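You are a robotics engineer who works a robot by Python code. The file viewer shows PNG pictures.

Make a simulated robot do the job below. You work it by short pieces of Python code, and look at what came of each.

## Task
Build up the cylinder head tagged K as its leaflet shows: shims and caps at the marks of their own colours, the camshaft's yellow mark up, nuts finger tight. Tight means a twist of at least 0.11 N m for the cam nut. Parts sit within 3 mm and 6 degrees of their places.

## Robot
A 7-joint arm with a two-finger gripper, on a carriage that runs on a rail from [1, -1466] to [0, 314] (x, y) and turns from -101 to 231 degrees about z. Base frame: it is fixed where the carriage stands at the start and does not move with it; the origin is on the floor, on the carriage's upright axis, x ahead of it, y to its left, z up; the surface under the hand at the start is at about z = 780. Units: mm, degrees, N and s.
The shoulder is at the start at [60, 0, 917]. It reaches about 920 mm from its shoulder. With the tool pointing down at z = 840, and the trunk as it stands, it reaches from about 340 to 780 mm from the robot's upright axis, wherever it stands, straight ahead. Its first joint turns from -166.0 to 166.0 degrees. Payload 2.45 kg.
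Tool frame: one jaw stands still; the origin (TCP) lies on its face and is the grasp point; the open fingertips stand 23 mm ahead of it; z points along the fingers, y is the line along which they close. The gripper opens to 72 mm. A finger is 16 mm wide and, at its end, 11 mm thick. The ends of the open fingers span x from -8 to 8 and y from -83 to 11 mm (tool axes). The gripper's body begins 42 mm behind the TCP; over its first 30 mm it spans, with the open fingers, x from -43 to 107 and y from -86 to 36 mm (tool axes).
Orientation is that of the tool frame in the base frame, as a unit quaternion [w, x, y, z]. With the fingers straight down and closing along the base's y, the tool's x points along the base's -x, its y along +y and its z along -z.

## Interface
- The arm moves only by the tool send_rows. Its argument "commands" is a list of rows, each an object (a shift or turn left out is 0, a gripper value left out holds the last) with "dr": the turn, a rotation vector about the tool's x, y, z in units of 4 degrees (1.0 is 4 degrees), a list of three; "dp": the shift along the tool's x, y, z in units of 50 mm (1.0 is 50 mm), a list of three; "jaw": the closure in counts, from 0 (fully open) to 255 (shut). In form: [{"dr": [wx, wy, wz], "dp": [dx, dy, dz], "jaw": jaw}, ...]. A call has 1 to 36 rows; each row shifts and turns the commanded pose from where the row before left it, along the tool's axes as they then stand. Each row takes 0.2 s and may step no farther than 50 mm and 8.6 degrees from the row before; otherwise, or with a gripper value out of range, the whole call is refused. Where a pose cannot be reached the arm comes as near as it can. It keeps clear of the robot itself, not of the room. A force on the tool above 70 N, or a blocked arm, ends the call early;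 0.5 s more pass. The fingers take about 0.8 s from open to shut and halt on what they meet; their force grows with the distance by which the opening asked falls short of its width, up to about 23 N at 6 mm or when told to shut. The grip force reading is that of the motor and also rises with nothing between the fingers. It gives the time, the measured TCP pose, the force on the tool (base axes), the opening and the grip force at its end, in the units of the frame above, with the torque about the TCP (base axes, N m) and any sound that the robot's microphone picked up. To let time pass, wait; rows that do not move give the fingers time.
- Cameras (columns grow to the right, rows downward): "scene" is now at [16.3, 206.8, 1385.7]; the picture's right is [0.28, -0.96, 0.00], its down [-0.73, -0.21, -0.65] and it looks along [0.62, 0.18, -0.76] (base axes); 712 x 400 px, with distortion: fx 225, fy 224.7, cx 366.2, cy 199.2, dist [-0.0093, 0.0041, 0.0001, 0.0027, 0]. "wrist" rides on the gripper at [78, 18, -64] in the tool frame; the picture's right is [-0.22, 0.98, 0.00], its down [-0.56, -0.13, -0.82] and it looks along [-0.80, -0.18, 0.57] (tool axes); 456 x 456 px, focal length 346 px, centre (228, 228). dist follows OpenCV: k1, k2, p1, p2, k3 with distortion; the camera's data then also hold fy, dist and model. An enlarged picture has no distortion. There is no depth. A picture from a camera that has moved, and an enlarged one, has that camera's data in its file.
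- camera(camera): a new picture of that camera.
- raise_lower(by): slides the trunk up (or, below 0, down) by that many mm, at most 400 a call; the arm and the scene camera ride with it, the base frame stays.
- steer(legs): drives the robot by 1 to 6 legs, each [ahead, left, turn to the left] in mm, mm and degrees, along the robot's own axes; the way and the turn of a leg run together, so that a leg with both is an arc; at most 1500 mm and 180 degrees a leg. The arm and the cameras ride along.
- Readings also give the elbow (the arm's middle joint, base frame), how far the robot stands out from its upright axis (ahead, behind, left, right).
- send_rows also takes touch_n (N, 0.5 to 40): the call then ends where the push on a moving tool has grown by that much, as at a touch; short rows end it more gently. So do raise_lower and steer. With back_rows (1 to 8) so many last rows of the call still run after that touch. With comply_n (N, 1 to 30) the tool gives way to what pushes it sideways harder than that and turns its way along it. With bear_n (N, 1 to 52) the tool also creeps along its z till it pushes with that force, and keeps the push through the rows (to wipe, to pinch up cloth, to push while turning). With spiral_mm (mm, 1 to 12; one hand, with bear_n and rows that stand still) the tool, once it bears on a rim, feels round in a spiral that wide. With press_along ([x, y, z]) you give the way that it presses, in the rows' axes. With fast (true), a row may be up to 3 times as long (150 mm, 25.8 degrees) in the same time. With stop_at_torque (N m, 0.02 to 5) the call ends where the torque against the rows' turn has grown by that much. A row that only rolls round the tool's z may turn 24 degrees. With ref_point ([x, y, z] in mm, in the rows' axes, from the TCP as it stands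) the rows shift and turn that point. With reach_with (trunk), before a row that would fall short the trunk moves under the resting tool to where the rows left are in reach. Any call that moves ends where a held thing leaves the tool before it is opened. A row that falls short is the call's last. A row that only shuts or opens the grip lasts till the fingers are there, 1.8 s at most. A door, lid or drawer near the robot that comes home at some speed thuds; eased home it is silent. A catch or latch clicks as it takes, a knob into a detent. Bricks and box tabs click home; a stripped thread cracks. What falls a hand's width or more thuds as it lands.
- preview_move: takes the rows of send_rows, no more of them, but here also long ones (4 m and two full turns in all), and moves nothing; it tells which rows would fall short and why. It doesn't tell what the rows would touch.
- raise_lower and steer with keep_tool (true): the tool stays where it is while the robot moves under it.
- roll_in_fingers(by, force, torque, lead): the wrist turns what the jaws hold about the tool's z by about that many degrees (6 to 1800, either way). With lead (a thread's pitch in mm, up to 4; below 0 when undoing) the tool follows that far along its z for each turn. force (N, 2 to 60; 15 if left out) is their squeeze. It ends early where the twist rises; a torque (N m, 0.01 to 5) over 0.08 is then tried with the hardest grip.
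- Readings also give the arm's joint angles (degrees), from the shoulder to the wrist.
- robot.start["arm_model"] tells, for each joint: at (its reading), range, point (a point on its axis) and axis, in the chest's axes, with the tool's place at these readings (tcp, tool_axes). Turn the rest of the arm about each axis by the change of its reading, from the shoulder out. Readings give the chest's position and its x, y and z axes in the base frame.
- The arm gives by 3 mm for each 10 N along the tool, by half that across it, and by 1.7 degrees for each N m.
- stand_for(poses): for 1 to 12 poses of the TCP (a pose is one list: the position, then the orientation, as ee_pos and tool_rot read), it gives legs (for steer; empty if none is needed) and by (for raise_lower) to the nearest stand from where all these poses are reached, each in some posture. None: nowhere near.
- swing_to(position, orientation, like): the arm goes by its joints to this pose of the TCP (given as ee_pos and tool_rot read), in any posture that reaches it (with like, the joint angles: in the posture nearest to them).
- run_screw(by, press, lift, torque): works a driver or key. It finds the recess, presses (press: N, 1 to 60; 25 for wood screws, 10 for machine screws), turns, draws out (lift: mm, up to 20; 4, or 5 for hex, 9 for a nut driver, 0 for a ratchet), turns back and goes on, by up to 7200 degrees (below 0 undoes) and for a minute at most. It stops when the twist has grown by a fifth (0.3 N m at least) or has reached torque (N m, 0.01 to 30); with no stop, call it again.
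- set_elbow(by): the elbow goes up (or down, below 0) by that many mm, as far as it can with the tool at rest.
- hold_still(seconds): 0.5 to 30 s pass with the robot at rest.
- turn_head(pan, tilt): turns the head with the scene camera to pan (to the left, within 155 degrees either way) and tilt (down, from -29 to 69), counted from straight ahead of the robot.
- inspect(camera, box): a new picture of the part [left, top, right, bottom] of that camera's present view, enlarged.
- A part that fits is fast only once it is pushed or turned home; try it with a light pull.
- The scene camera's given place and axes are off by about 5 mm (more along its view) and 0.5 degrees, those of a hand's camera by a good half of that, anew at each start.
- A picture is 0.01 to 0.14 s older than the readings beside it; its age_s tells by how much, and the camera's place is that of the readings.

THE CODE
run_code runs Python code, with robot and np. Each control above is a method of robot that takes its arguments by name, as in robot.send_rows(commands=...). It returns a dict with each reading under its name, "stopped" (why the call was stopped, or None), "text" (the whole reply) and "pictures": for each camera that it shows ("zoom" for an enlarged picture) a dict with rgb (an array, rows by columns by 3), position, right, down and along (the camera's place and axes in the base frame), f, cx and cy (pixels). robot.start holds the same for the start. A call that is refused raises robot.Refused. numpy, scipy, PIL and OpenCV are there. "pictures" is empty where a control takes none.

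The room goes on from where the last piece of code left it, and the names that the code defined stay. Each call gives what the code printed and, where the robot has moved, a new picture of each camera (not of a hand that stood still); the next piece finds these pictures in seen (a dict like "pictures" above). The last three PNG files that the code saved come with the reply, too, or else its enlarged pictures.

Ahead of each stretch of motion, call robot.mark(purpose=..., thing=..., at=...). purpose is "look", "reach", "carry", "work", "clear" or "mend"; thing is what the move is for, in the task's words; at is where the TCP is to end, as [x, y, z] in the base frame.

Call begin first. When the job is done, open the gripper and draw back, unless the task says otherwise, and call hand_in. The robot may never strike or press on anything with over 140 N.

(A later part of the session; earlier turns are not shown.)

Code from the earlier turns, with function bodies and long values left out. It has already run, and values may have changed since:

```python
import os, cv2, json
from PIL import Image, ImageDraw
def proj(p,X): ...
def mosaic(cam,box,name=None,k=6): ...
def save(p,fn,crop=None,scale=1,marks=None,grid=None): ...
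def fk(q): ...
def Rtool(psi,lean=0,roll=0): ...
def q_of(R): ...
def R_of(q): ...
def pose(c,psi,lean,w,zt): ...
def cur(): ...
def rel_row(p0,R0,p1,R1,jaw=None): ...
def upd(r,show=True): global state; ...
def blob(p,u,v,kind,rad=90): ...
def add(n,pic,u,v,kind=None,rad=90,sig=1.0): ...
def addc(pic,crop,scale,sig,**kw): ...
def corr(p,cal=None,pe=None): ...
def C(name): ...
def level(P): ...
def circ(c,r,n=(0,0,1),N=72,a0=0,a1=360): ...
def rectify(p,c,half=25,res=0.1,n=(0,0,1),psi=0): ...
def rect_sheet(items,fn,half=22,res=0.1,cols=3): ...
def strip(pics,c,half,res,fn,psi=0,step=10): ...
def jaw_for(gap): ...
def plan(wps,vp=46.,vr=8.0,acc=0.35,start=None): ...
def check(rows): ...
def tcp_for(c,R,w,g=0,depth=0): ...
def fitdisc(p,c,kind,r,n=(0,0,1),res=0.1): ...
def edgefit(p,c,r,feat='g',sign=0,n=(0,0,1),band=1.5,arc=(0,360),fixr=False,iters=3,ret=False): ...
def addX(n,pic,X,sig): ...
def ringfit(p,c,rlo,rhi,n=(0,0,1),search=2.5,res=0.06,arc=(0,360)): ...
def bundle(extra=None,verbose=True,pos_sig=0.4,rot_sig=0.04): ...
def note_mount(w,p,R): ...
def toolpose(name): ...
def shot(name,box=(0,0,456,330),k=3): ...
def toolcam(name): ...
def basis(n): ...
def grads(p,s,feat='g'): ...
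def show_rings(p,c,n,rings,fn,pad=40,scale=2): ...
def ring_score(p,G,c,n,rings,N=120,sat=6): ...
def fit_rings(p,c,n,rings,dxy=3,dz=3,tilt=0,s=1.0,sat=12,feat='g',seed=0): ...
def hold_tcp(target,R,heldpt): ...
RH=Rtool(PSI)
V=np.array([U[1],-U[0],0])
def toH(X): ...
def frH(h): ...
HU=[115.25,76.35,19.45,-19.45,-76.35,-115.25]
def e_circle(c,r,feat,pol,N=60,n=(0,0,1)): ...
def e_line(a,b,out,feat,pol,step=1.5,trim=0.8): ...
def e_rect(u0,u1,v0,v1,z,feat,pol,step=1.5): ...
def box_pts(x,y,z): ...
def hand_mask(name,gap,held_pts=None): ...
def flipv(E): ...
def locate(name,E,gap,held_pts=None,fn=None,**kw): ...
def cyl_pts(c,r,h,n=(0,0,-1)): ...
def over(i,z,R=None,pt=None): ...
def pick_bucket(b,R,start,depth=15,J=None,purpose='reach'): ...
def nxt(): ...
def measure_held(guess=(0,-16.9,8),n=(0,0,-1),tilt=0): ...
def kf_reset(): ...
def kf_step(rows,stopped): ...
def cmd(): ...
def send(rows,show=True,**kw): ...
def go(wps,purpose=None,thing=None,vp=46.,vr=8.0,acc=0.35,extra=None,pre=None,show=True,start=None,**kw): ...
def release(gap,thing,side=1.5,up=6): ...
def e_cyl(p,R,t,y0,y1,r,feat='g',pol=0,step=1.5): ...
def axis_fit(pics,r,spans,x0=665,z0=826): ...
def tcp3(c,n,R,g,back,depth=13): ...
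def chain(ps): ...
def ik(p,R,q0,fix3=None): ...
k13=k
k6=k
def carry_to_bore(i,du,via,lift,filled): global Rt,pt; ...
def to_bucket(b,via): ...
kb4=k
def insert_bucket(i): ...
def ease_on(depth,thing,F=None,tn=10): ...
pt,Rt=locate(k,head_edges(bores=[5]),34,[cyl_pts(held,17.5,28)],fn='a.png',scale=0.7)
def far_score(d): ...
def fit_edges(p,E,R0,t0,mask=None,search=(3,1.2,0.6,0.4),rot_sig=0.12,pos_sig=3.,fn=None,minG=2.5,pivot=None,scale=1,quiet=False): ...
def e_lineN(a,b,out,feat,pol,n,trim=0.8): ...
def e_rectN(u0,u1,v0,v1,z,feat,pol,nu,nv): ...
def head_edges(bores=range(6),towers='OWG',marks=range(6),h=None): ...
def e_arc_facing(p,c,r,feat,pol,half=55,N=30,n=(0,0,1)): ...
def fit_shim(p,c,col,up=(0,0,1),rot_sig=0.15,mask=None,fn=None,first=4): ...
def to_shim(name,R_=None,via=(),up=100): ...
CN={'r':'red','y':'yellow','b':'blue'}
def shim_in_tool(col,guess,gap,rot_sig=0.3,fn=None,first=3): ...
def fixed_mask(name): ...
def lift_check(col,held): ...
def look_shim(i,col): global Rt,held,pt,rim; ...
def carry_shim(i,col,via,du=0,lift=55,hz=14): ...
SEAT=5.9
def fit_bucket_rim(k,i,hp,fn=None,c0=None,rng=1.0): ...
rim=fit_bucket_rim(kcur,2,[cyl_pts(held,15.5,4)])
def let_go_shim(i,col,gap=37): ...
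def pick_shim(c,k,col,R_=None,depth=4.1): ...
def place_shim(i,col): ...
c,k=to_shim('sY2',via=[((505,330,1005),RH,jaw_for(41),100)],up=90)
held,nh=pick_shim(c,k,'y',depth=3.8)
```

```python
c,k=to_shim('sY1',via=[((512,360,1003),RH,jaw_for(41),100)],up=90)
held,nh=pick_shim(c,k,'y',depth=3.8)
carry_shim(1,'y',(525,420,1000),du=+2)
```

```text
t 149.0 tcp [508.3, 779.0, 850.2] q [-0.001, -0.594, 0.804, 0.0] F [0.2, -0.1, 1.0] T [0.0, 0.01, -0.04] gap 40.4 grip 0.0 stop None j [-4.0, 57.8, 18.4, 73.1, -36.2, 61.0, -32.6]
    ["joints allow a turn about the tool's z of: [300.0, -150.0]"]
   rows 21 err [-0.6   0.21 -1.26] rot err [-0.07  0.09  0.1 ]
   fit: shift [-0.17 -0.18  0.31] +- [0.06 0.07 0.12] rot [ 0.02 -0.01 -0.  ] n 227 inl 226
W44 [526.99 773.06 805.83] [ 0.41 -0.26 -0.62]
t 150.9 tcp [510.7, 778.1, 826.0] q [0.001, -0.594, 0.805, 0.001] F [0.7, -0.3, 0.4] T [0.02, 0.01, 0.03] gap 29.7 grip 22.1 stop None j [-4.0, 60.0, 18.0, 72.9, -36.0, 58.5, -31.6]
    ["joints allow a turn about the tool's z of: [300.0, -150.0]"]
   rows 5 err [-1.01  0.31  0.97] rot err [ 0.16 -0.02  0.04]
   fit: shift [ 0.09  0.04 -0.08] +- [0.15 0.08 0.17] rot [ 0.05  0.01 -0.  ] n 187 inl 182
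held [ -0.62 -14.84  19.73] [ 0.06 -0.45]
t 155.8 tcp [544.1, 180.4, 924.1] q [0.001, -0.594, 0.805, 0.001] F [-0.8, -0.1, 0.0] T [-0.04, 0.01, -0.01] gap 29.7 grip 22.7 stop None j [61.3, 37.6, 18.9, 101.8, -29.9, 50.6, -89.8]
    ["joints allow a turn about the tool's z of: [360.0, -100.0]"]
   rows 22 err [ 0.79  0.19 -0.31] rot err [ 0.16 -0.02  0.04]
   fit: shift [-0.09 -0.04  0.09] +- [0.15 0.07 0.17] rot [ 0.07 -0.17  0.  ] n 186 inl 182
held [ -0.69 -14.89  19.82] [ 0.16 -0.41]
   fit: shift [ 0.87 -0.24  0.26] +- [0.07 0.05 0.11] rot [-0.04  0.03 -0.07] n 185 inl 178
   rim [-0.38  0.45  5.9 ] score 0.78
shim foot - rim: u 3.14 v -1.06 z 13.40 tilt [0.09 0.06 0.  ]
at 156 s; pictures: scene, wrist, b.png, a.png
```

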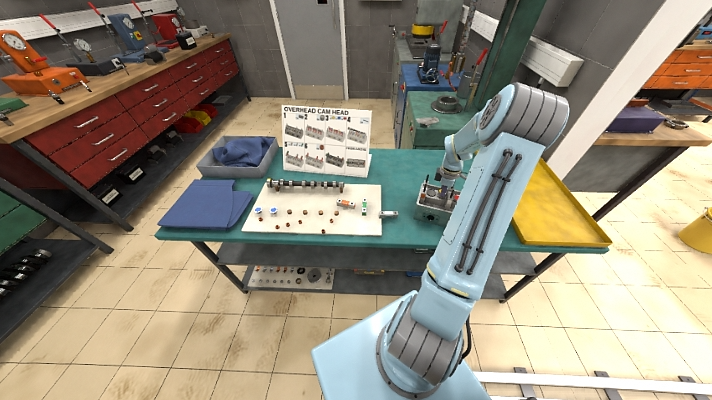

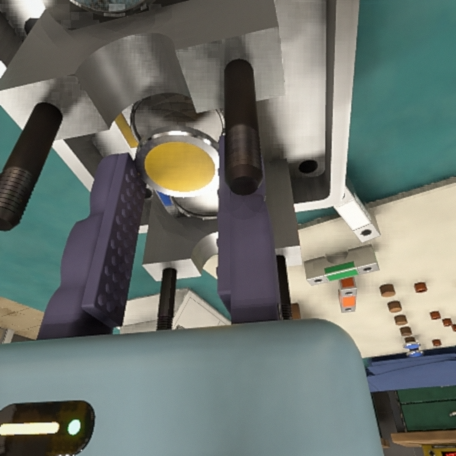

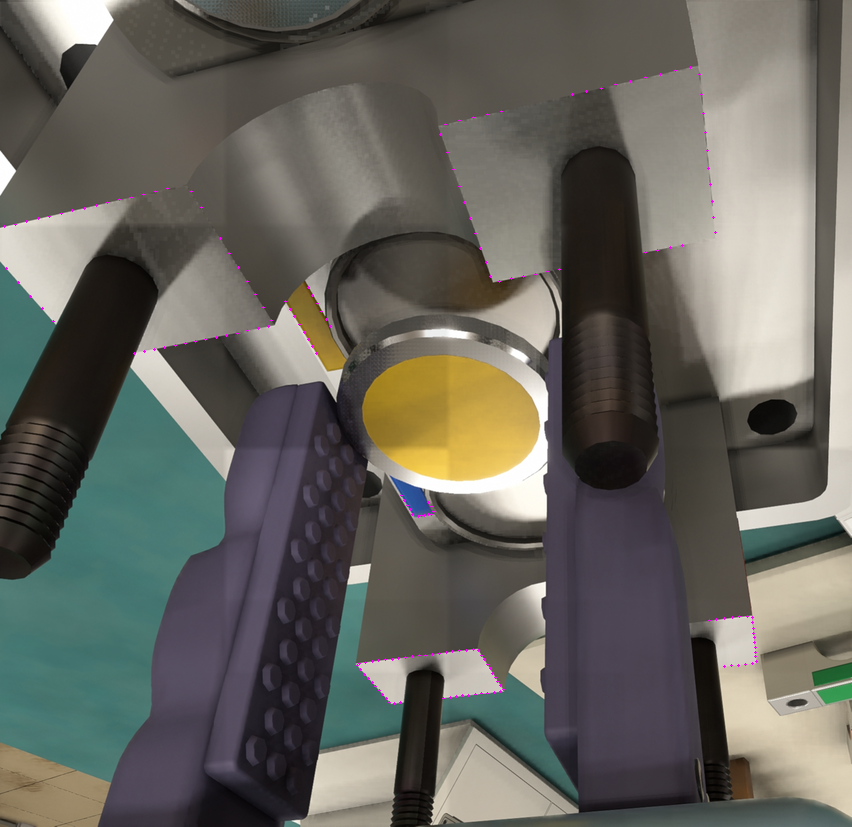

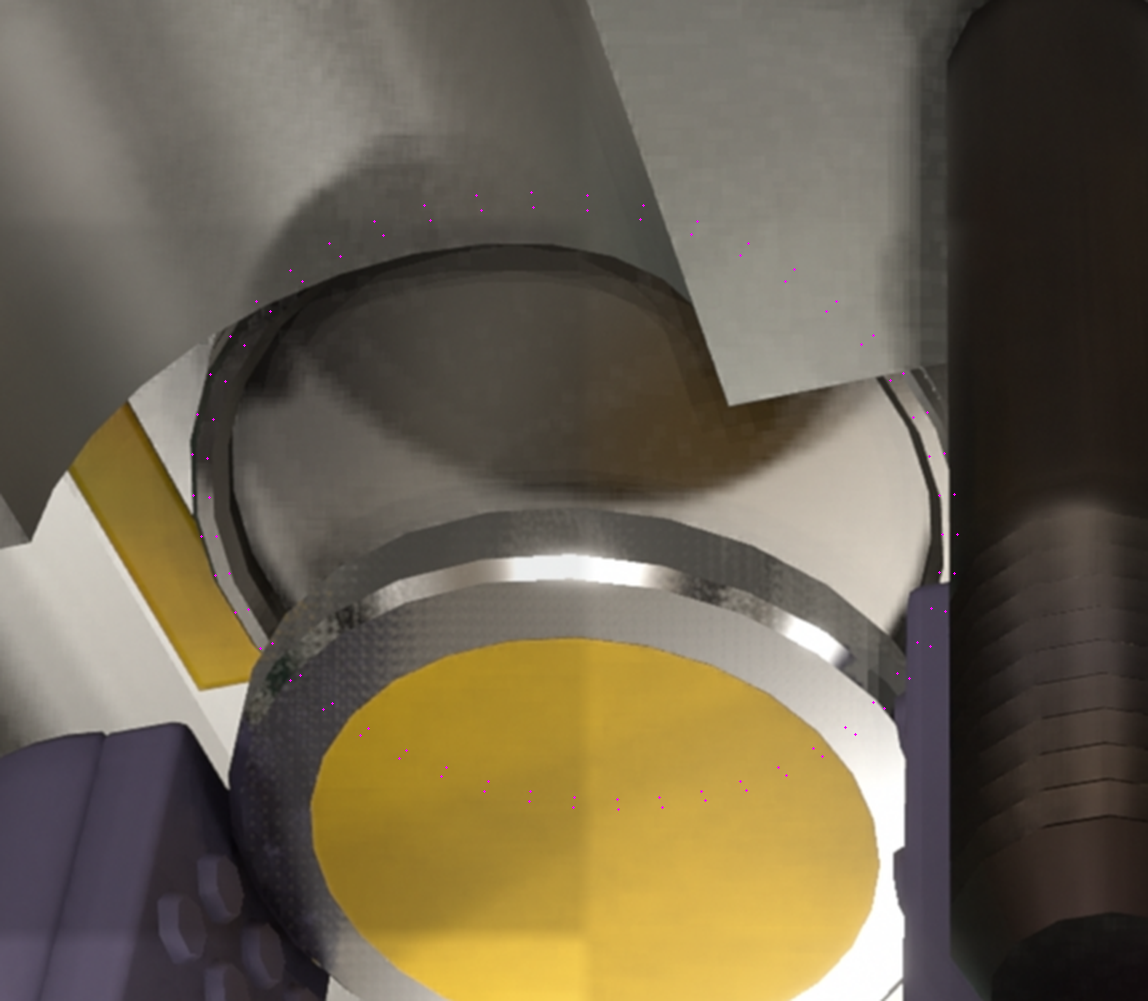

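```python
place_shim(1,'y')
```

```text
t 157.3 tcp [544.0, 175.7, 910.1] q [0.0, -0.594, 0.804, 0.001] F [0.0, 0.3, 0.2] T [0.02, 0.02, 0.02] gap 29.7 grip 22.8 stop None j [61.4, 39.0, 18.4, 101.9, -30.0, 48.8, -89.2]
    ["joints allow a turn about the tool's z of: [360.0, -100.0]"]
   rows 6 err [ 1.26 -2.09  0.1 ] rot err [-0.    0.01  0.1 ]
t 158.6 tcp [540.8, 177.8, 919.2] q [0.0, -0.594, 0.805, 0.001] F [-0.6, -0.5, 0.3] T [0.02, 0.0, 0.0] gap 37.7 grip 0.0 stop None j [61.6, 37.9, 18.7, 102.1, -29.9, 49.8, -89.8]
    ["joints allow a turn about the tool's z of: [360.0, -100.0]"]
   fit: shift [ 1.09 -0.13 -0.64] +- [0.07 0.06 0.09] rot [ 0.04  0.01 -0.  ] n 199 inl 193
   fit: shift [-0.01 -0.03  0.03] +- [0.13 0.13 0.2 ] rot [ 0.07 -0.12 -0.  ] n 152 inl 146
shim [0.12 0.79 7.69] tilt [-0.15 -0.1 ]
at 159 s; pictures: scene, wrist, a.png
```

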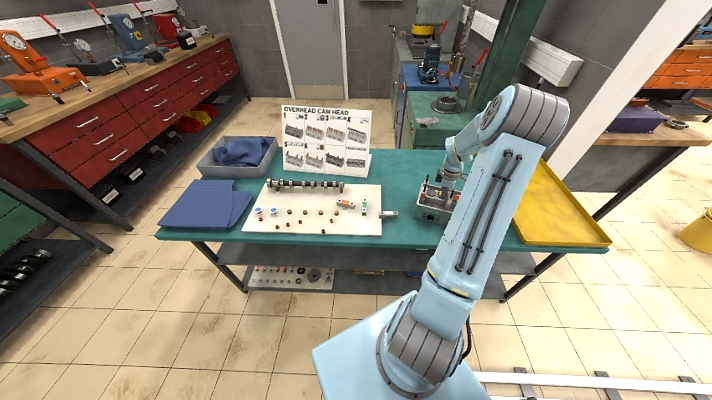

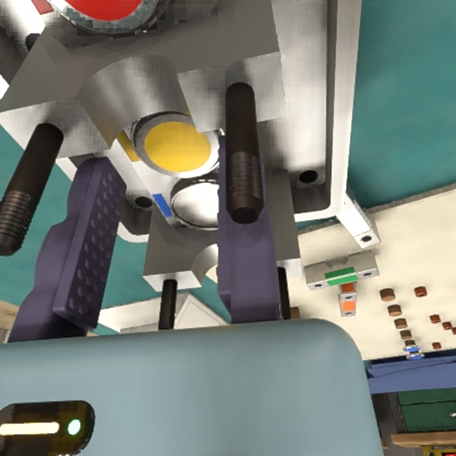

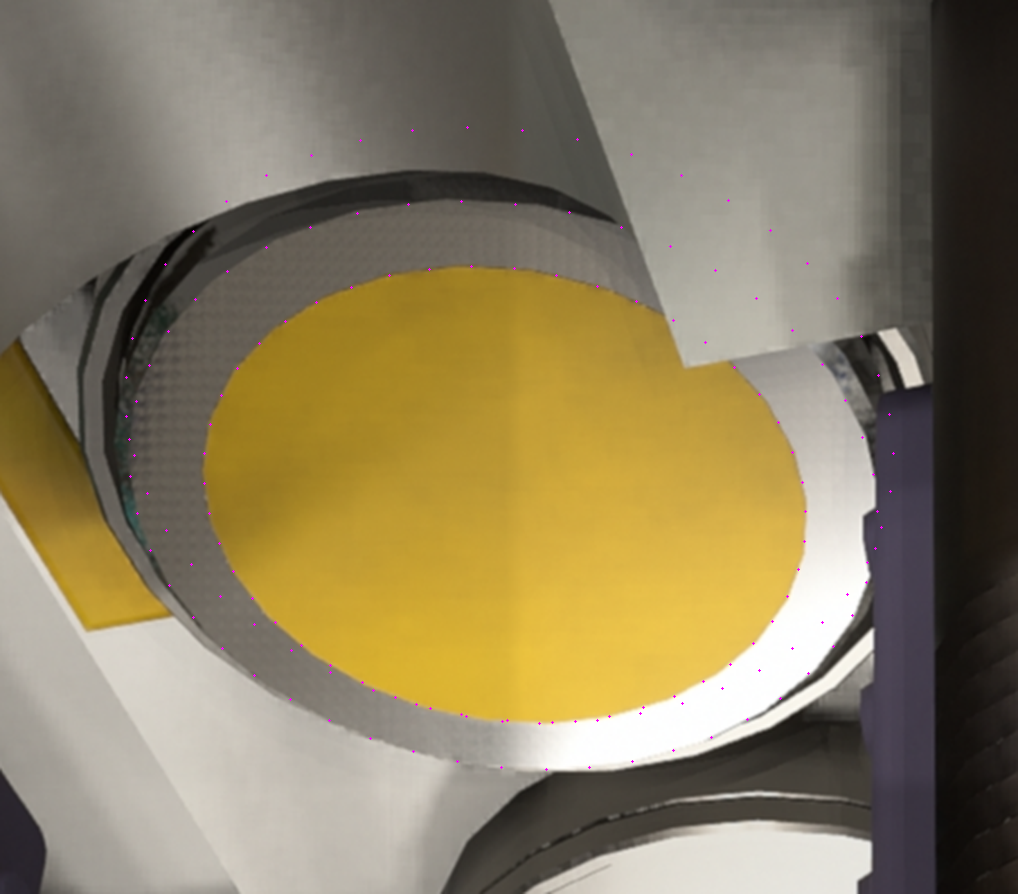

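```python
c,k=to_shim('sB2',via=[((525,420,1000),RH,jaw_for(41),100)],up=90)
held,nh=pick_shim(c,k,'b',depth=3.8)
carry_shim(4,'b',(508,360,1003))
```

```text
t 163.1 tcp [509.1, 843.4, 851.6] q [0.0, -0.594, 0.804, 0.0] F [0.7, 0.4, -0.4] T [-0.05, 0.01, 0.02] gap 40.4 grip 0.1 stop None j [-9.6, 64.9, 19.3, 56.3, -39.9, 72.4, -35.0]
    ["joints allow a turn about the tool's z of: [260.0, -140.0]"]
   rows 20 err [0.09 0.57 0.2 ] rot err [0.  0.  0.1]
   fit: shift [-0.17 -0.18  0.32] +- [0.06 0.07 0.12] rot [ 0.01  0.   -0.  ] n 224 inl 224
W48 [526.18 837.17 807.32] [-0.5  -0.19  0.92]
t 164.9 tcp [509.8, 841.3, 824.6] q [0.001, -0.594, 0.804, 0.001] F [0.2, -0.3, -0.8] T [0.0, -0.03, -0.02] gap 29.6 grip 22.7 stop None j [-9.4, 67.1, 19.0, 56.5, -39.5, 69.6, -33.9]
    ["joints allow a turn about the tool's z of: [260.0, -140.0]"]
   rows 5 err [-1.1  -0.6  -1.92] rot err [ 0.16 -0.02  0.1 ]
   fit: shift [ 0.06  0.02 -0.04] +- [0.15 0.08 0.17] rot [ 0.01 -0.05  0.  ] n 190 inl 185
held [ -0.69 -14.85  18.67] [ 0.09 -0.89]
t 170.7 tcp [497.0, 31.5, 922.4] q [0.0, -0.594, 0.805, 0.001] F [1.0, -0.6, -0.9] T [0.02, 0.03, 0.02] gap 29.6 grip 22.4 stop None j [76.9, 40.2, 18.0, 96.3, -30.2, 53.8, -108.5]
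    ["joints allow a turn about the tool's z of: [360.0, -80.0]"]
   rows 27 err [-0.55 -0.86 -0.95] rot err [0.09 0.07 0.04]
   fit: shift [-0.04 -0.01  0.04] +- [0.15 0.08 0.17] rot [-0.04 -0.08  0.  ] n 189 inl 184
held [ -0.68 -14.86  18.68] [ 0.09 -0.87]
   fit: shift [ 0.47 -0.43 -0.8 ] +- [0.24 0.15 0.28] rot [-0.01 -0.    0.  ] n 115 inl 109
   rim [-0.49  0.39  5.9 ] score 2.82
shim foot - rim: u 0.96 v -1.73 z 13.74 tilt [ 0.05 -0.05  0.04]
at 171 s; pictures: scene, wrist, b.png, a.png
```

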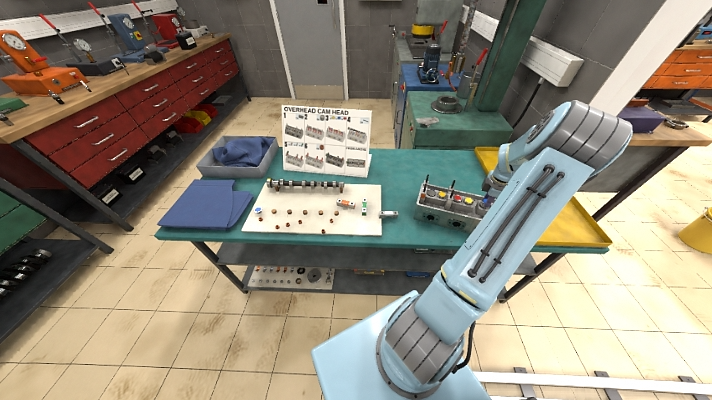

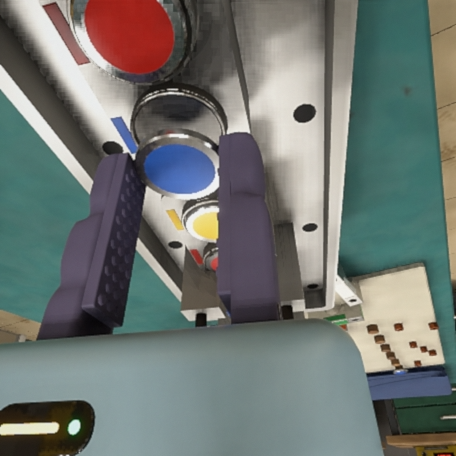

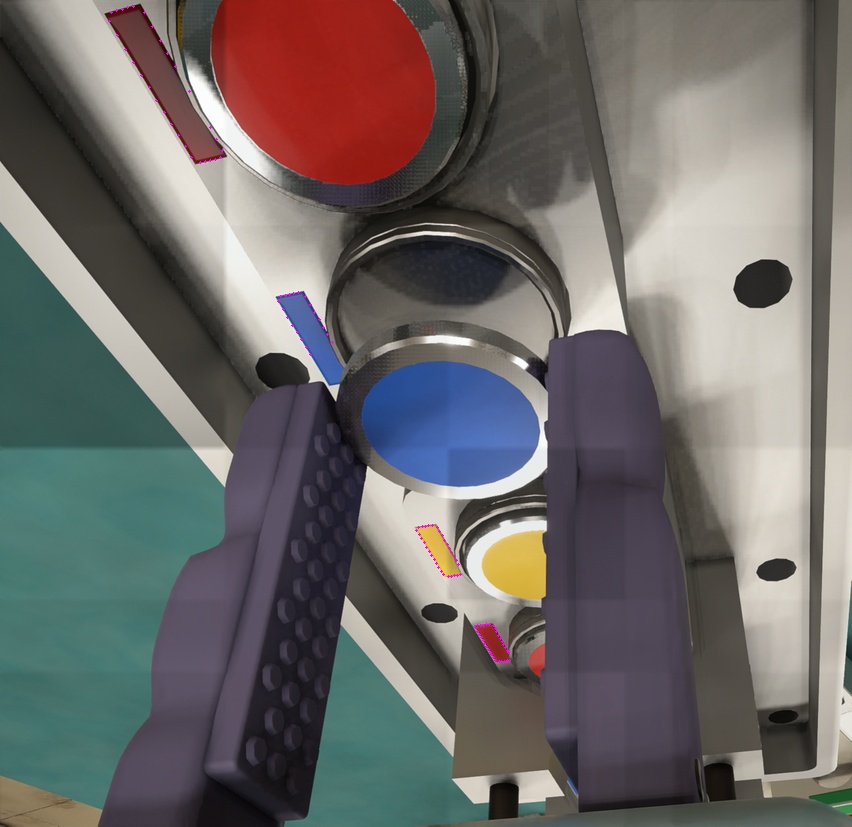

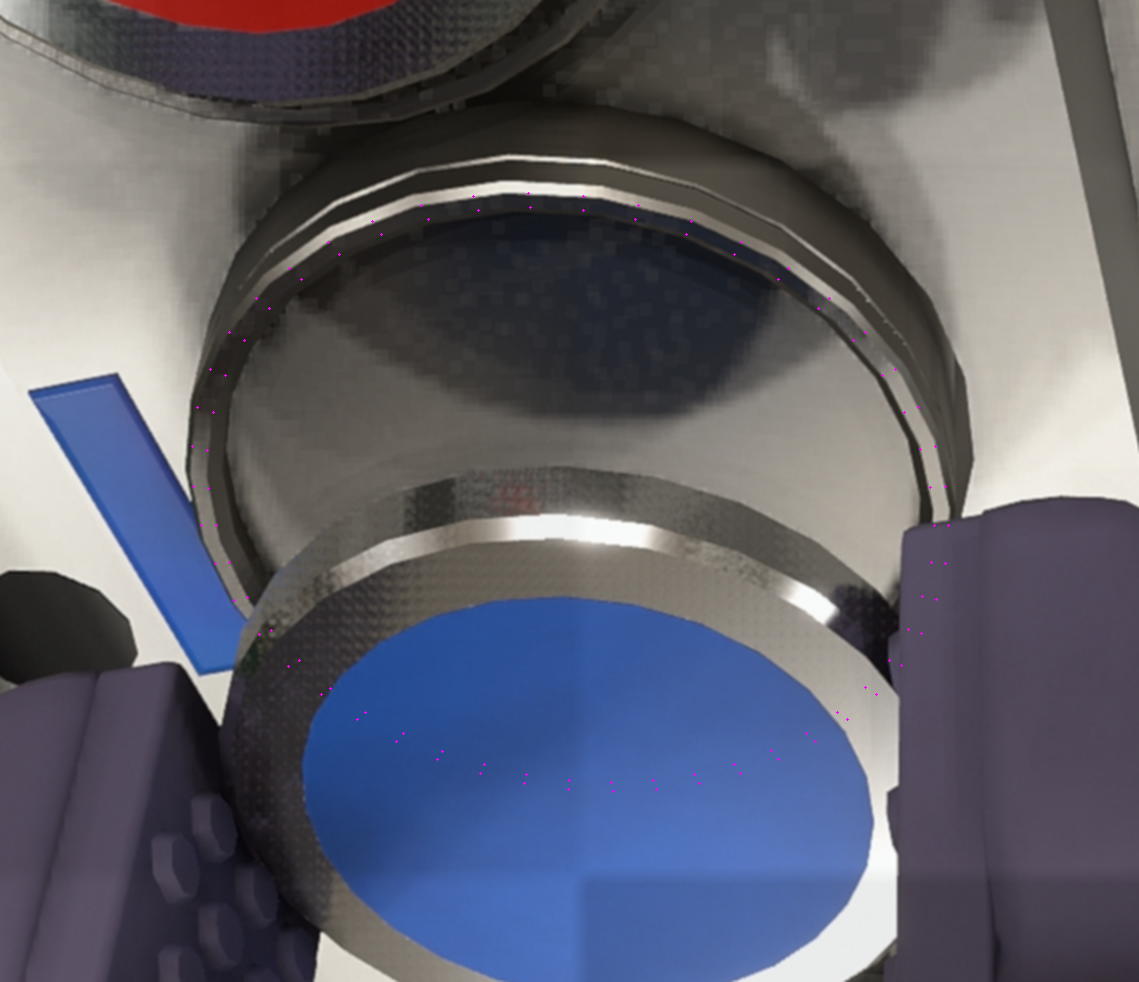

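```python
place_shim(4,'b')
```

```text
t 172.1 tcp [496.8, 30.8, 911.3] q [0.001, -0.593, 0.805, 0.001] F [0.2, 0.1, -0.3] T [0.01, 0.05, 0.0] gap 29.6 grip 22.8 stop None j [76.7, 41.5, 17.7, 96.3, -30.3, 52.3, -107.8]
    ["joints allow a turn about the tool's z of: [360.0, -80.0]"]
   rows 6 err [-0.72 -1.03  1.33] rot err [ 0.11  0.03 -0.09]
t 173.4 tcp [496.1, 30.1, 918.6] q [0.002, -0.593, 0.805, 0.001] F [0.1, -0.2, 0.2] T [-0.01, -0.03, 0.0] gap 37.4 grip 0.0 stop None j [76.9, 40.6, 17.9, 96.3, -30.2, 53.3, -108.4]
    ["joints allow a turn about the tool's z of: [360.0, -80.0]"]
   fit: shift [ 0.42  0.31 -0.74] +- [0.22 0.13 0.26] rot [ 0.02 -0.01  0.03] n 126 inl 120
   fit: shift [-0.03 -0.03  0.04] +- [0.12 0.12 0.18] rot [-0.01 -0.08  0.  ] n 190 inl 181
shim [-0.22  0.88  7.69] tilt [-0.13 -0.12]
at 173 s; pictures: scene, wrist, a.png
```

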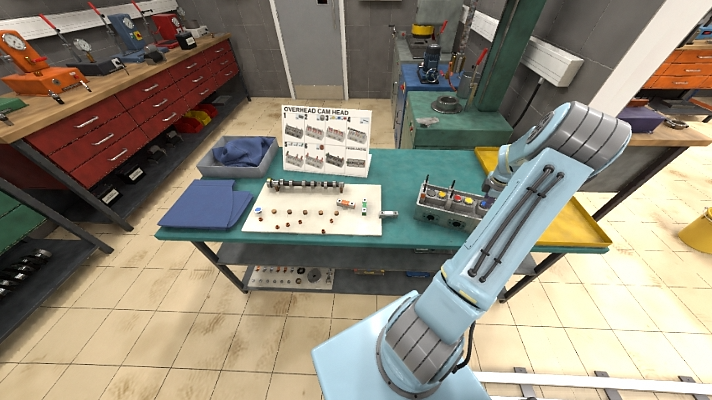

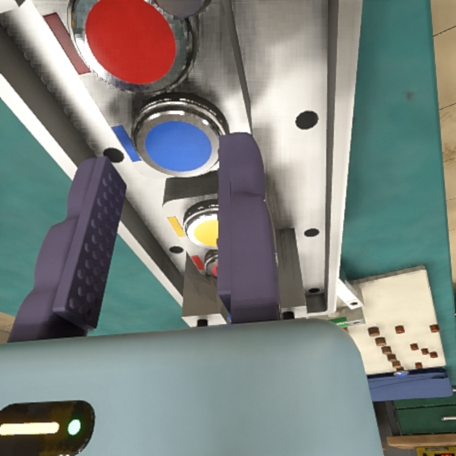

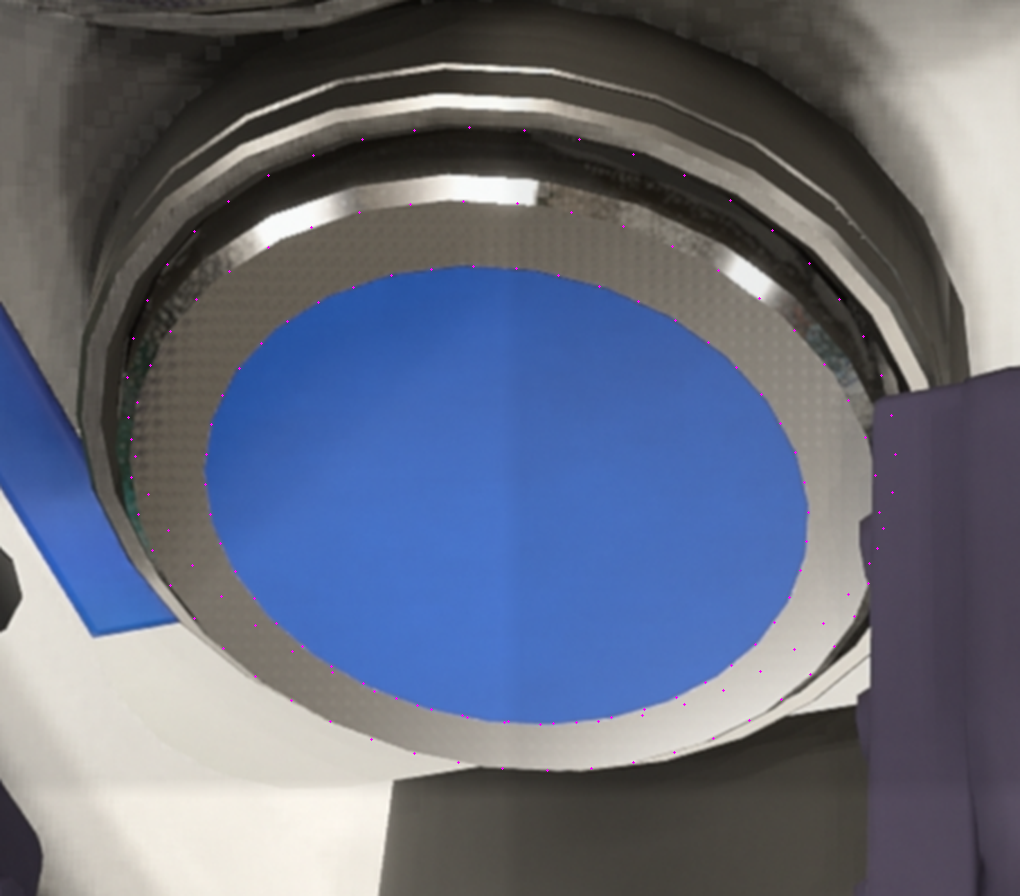

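```python
Rb=Rtool(110)
c,k=to_shim('sB1',Rb,via=[((508,360,1003),Rtool(80),jaw_for(41),100)],up=90)
held,nh=pick_shim(c,k,'b',Rb,depth=3.8)
p,R=cmd(); hv=frH([HU[0]-2,0,SEAT+14])-RH.apply(held+[0,0,4])
go([(p+[-2,-4,55],R,255,40),((530,470,1000),RH,255,110),(hv+[0,0,78],RH,255,40),(hv,RH,255)],'carry','blue shim',vp=40,acc=0.25)
look_shim(0,'b')
```

```text
t 178.8 tcp [510.7, 895.5, 851.7] q [0.001, 0.817, -0.576, 0.0] F [-0.4, 0.2, 0.6] T [0.03, -0.01, 0.0] gap 40.6 grip 0.0 stop None j [-14.4, 75.3, 23.5, 33.1, -49.7, 88.6, -78.0]
    ["joints allow a turn about the tool's z of: [260.0, -90.0]"]
   rows 24 err [1.32 0.39 0.33] rot err [-0.09  0.07 -0.37]
   fit: shift [ 0.   -0.05  0.05] +- [0.02 0.09 0.11] rot [0.01 0.04 0.  ] n 223 inl 219
W52 [524.92 901.25 805.93] [-1.85 -0.19 -0.44]
t 180.5 tcp [510.1, 896.9, 824.8] q [0.001, 0.82, -0.572, 0.001] F [-0.1, 0.0, -0.3] T [0.02, 0.02, 0.01] gap 29.3 grip 23.0 stop None j [-14.6, 77.3, 23.5, 32.8, -49.3, 86.2, -77.3]
    ["joints allow a turn about the tool's z of: [260.0, -100.0]"]
   rows 5 err [ 0.22  1.12 -0.33] rot err [-0.16 -0.03  0.2 ]
   fit: shift [-0.01 -0.01  0.02] +- [0.14 0.07 0.15] rot [ 0.06  0.03 -0.  ] n 196 inl 192
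held [  0.38 -14.77  19.66] [ 0.08 -0.83]
t 185.7 tcp [553.7, 214.9, 924.6] q [0.002, -0.592, 0.806, -0.001] F [-0.3, -0.2, 0.7] T [0.01, -0.02, 0.03] gap 29.3 grip 22.8 stop None j [58.8, 37.9, 21.0, 101.7, -31.8, 50.8, -84.2]
    ["joints allow a turn about the tool's z of: [360.0, -110.0]"]
   rows 24 err [-0.28  0.41  0.26] rot err [ 0.04 -0.25 -0.22]
   fit: shift [-0.09 -0.04  0.09] +- [0.14 0.07 0.16] rot [ 0.06 -0.14  0.  ] n 189 inl 184
held [  0.13 -14.79  21.22] [0.22 0.04]
   fit: shift [-0.61 -0.96 -1.35] +- [0.18 0.21 0.16] rot [-0.04 -0.04  0.05] n 96 inl 94
   rim [0.33 0.22 5.9 ] score 2.58
shim foot - rim: u -1.88 v -0.41 z 13.45 tilt [ 0.09 -0.21 -0.24]
at 186 s; pictures: scene, wrist, b.png, a.png
```

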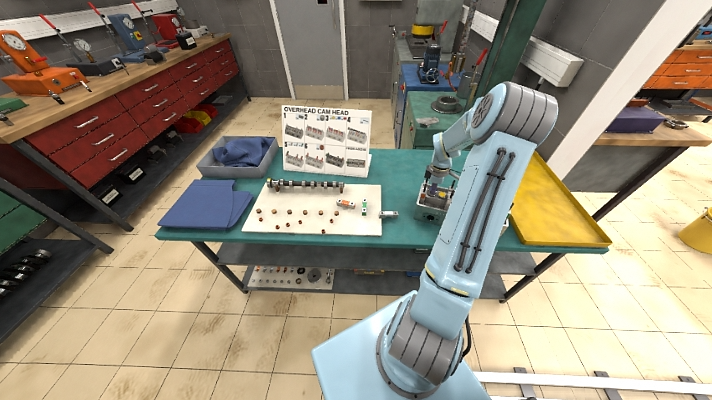

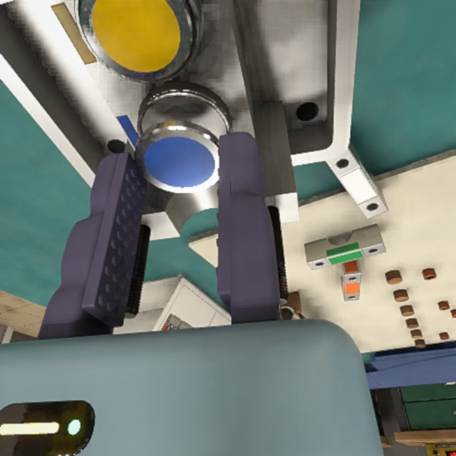

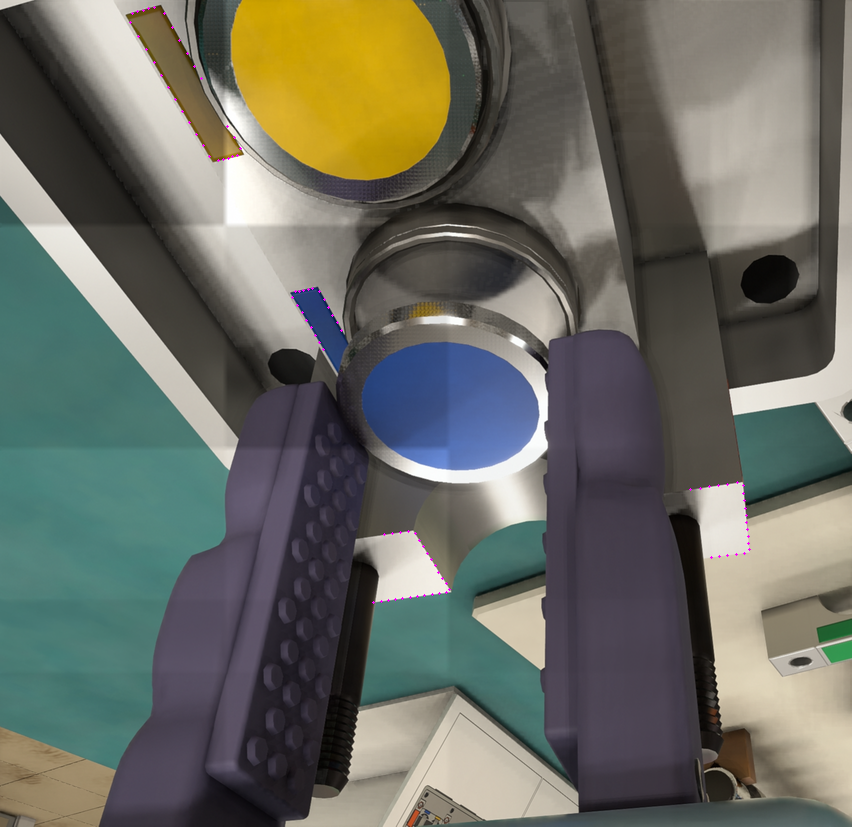

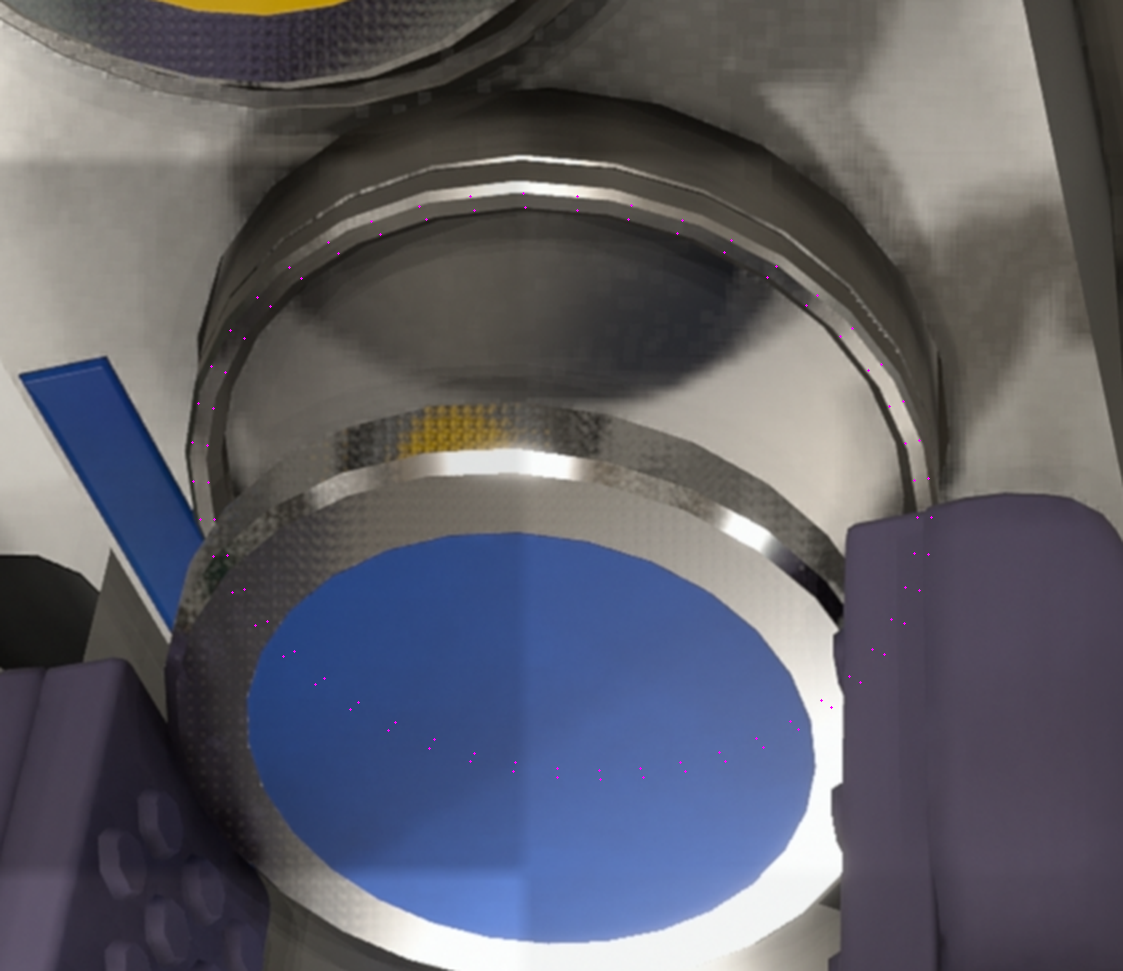

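```python
place_shim(0,'b')
```

```text
t 187.2 tcp [553.0, 216.7, 909.4] q [0.002, -0.592, 0.806, -0.001] F [0.4, -0.5, -1.3] T [0.02, -0.01, 0.01] gap 29.3 grip 22.8 stop None j [58.2, 39.2, 20.4, 102.3, -31.9, 48.5, -82.7]
    ["joints allow a turn about the tool's z of: [360.0, -110.0]"]
   rows 6 err [-1.48  0.18 -1.05] rot err [-0.04 -0.05  0.03]
t 188.7 tcp [552.3, 217.2, 918.8] q [0.002, -0.592, 0.806, -0.001] F [0.0, 0.4, 0.0] T [0.02, -0.01, 0.01] gap 37.4 grip 0.2 stop None j [58.4, 38.2, 20.7, 102.3, -31.7, 49.6, -83.3]
    ["joints allow a turn about the tool's z of: [360.0, -110.0]"]
   fit: shift [-0.03 -0.16 -0.62] +- [0.16 0.2  0.15] rot [-0.02 -0.02  0.02] n 109 inl 102
   fit: shift [-0.06 -0.07  0.11] +- [0.1  0.11 0.16] rot [ 0.    0.03 -0.  ] n 204 inl 187
shim [0.27 0.16 7.81] tilt [-0.03 -0.08]
at 189 s; pictures: scene, wrist, a.png
```

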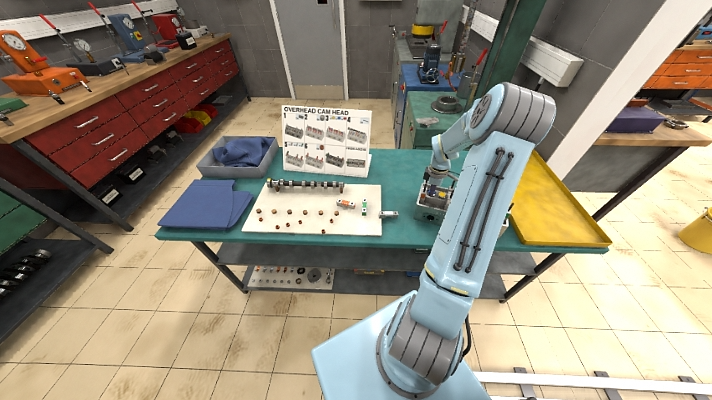

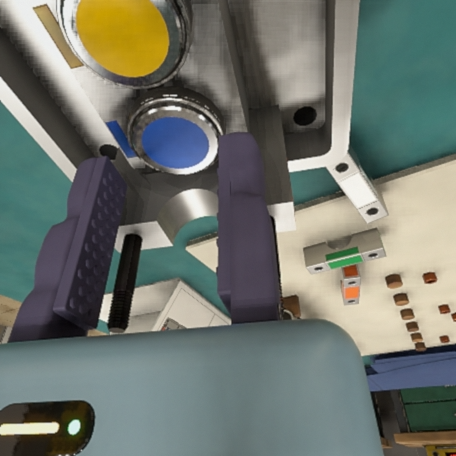

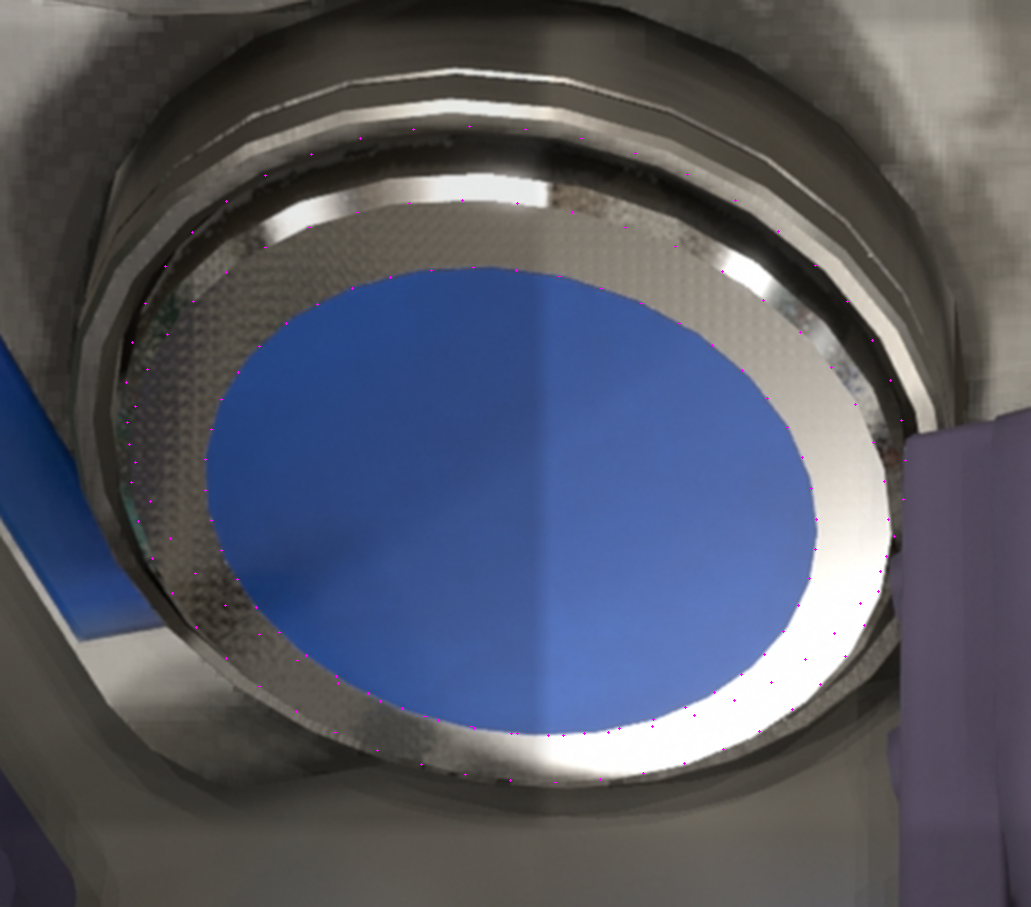

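```python
AX=np.array([665.5,730,825.4])
def unwrap(p,r,y0,y1,res=0.15,half=40,ax=AX):
    cam=p['position']-ax; a=np.arctan2(cam[2],cam[0]); ys=np.arange(y1,y0,-res); th=a+np.radians(np.arange(-half,half,np.degrees(res/r)))
    X=ax+np.stack(np.broadcast_arrays(r*np.cos(th)[:,None],ys[None,:],r*np.sin(th)[:,None]),-1)
    uv=proj(p,X.reshape(-1,3)).reshape(len(th),len(ys),2).astype(np.float32)-.5
    im=np.ascontiguousarray(cv2.remap(p['rgb'],uv[...,0],uv[...,1],cv2.INTER_CUBIC))
    for y in range(int(np.ceil(y0/5))*5,int(y1),5):
        x=int((y1-y)/res); cv2.line(im,(x,0),(x,4 if y%10 else 9),(255,0,255),1)
        if y%10==0: cv2.putText(im,str(y),(x-10,20),0,0.35,(255,0,255),1)
    return im
S4=C('S4mat'); W18=C(k6)
ims=[unwrap(p,r,-175,185,0.24,half=60) for r in (13,15.75) for p in (C('W1m'),W18,S4,C(k13))]
Image.fromarray(np.vstack(ims)).save('a.png')
W=C('W9'); save(W,'b.png',crop=[0,560,520,1200],scale=2,grid=50)
W=C(kb4); save(W,'c.png',crop=[1050,650,1600,1320],scale=2,grid=50)
```

```text
at 189 s; pictures: a.png, b.png, c.png
```

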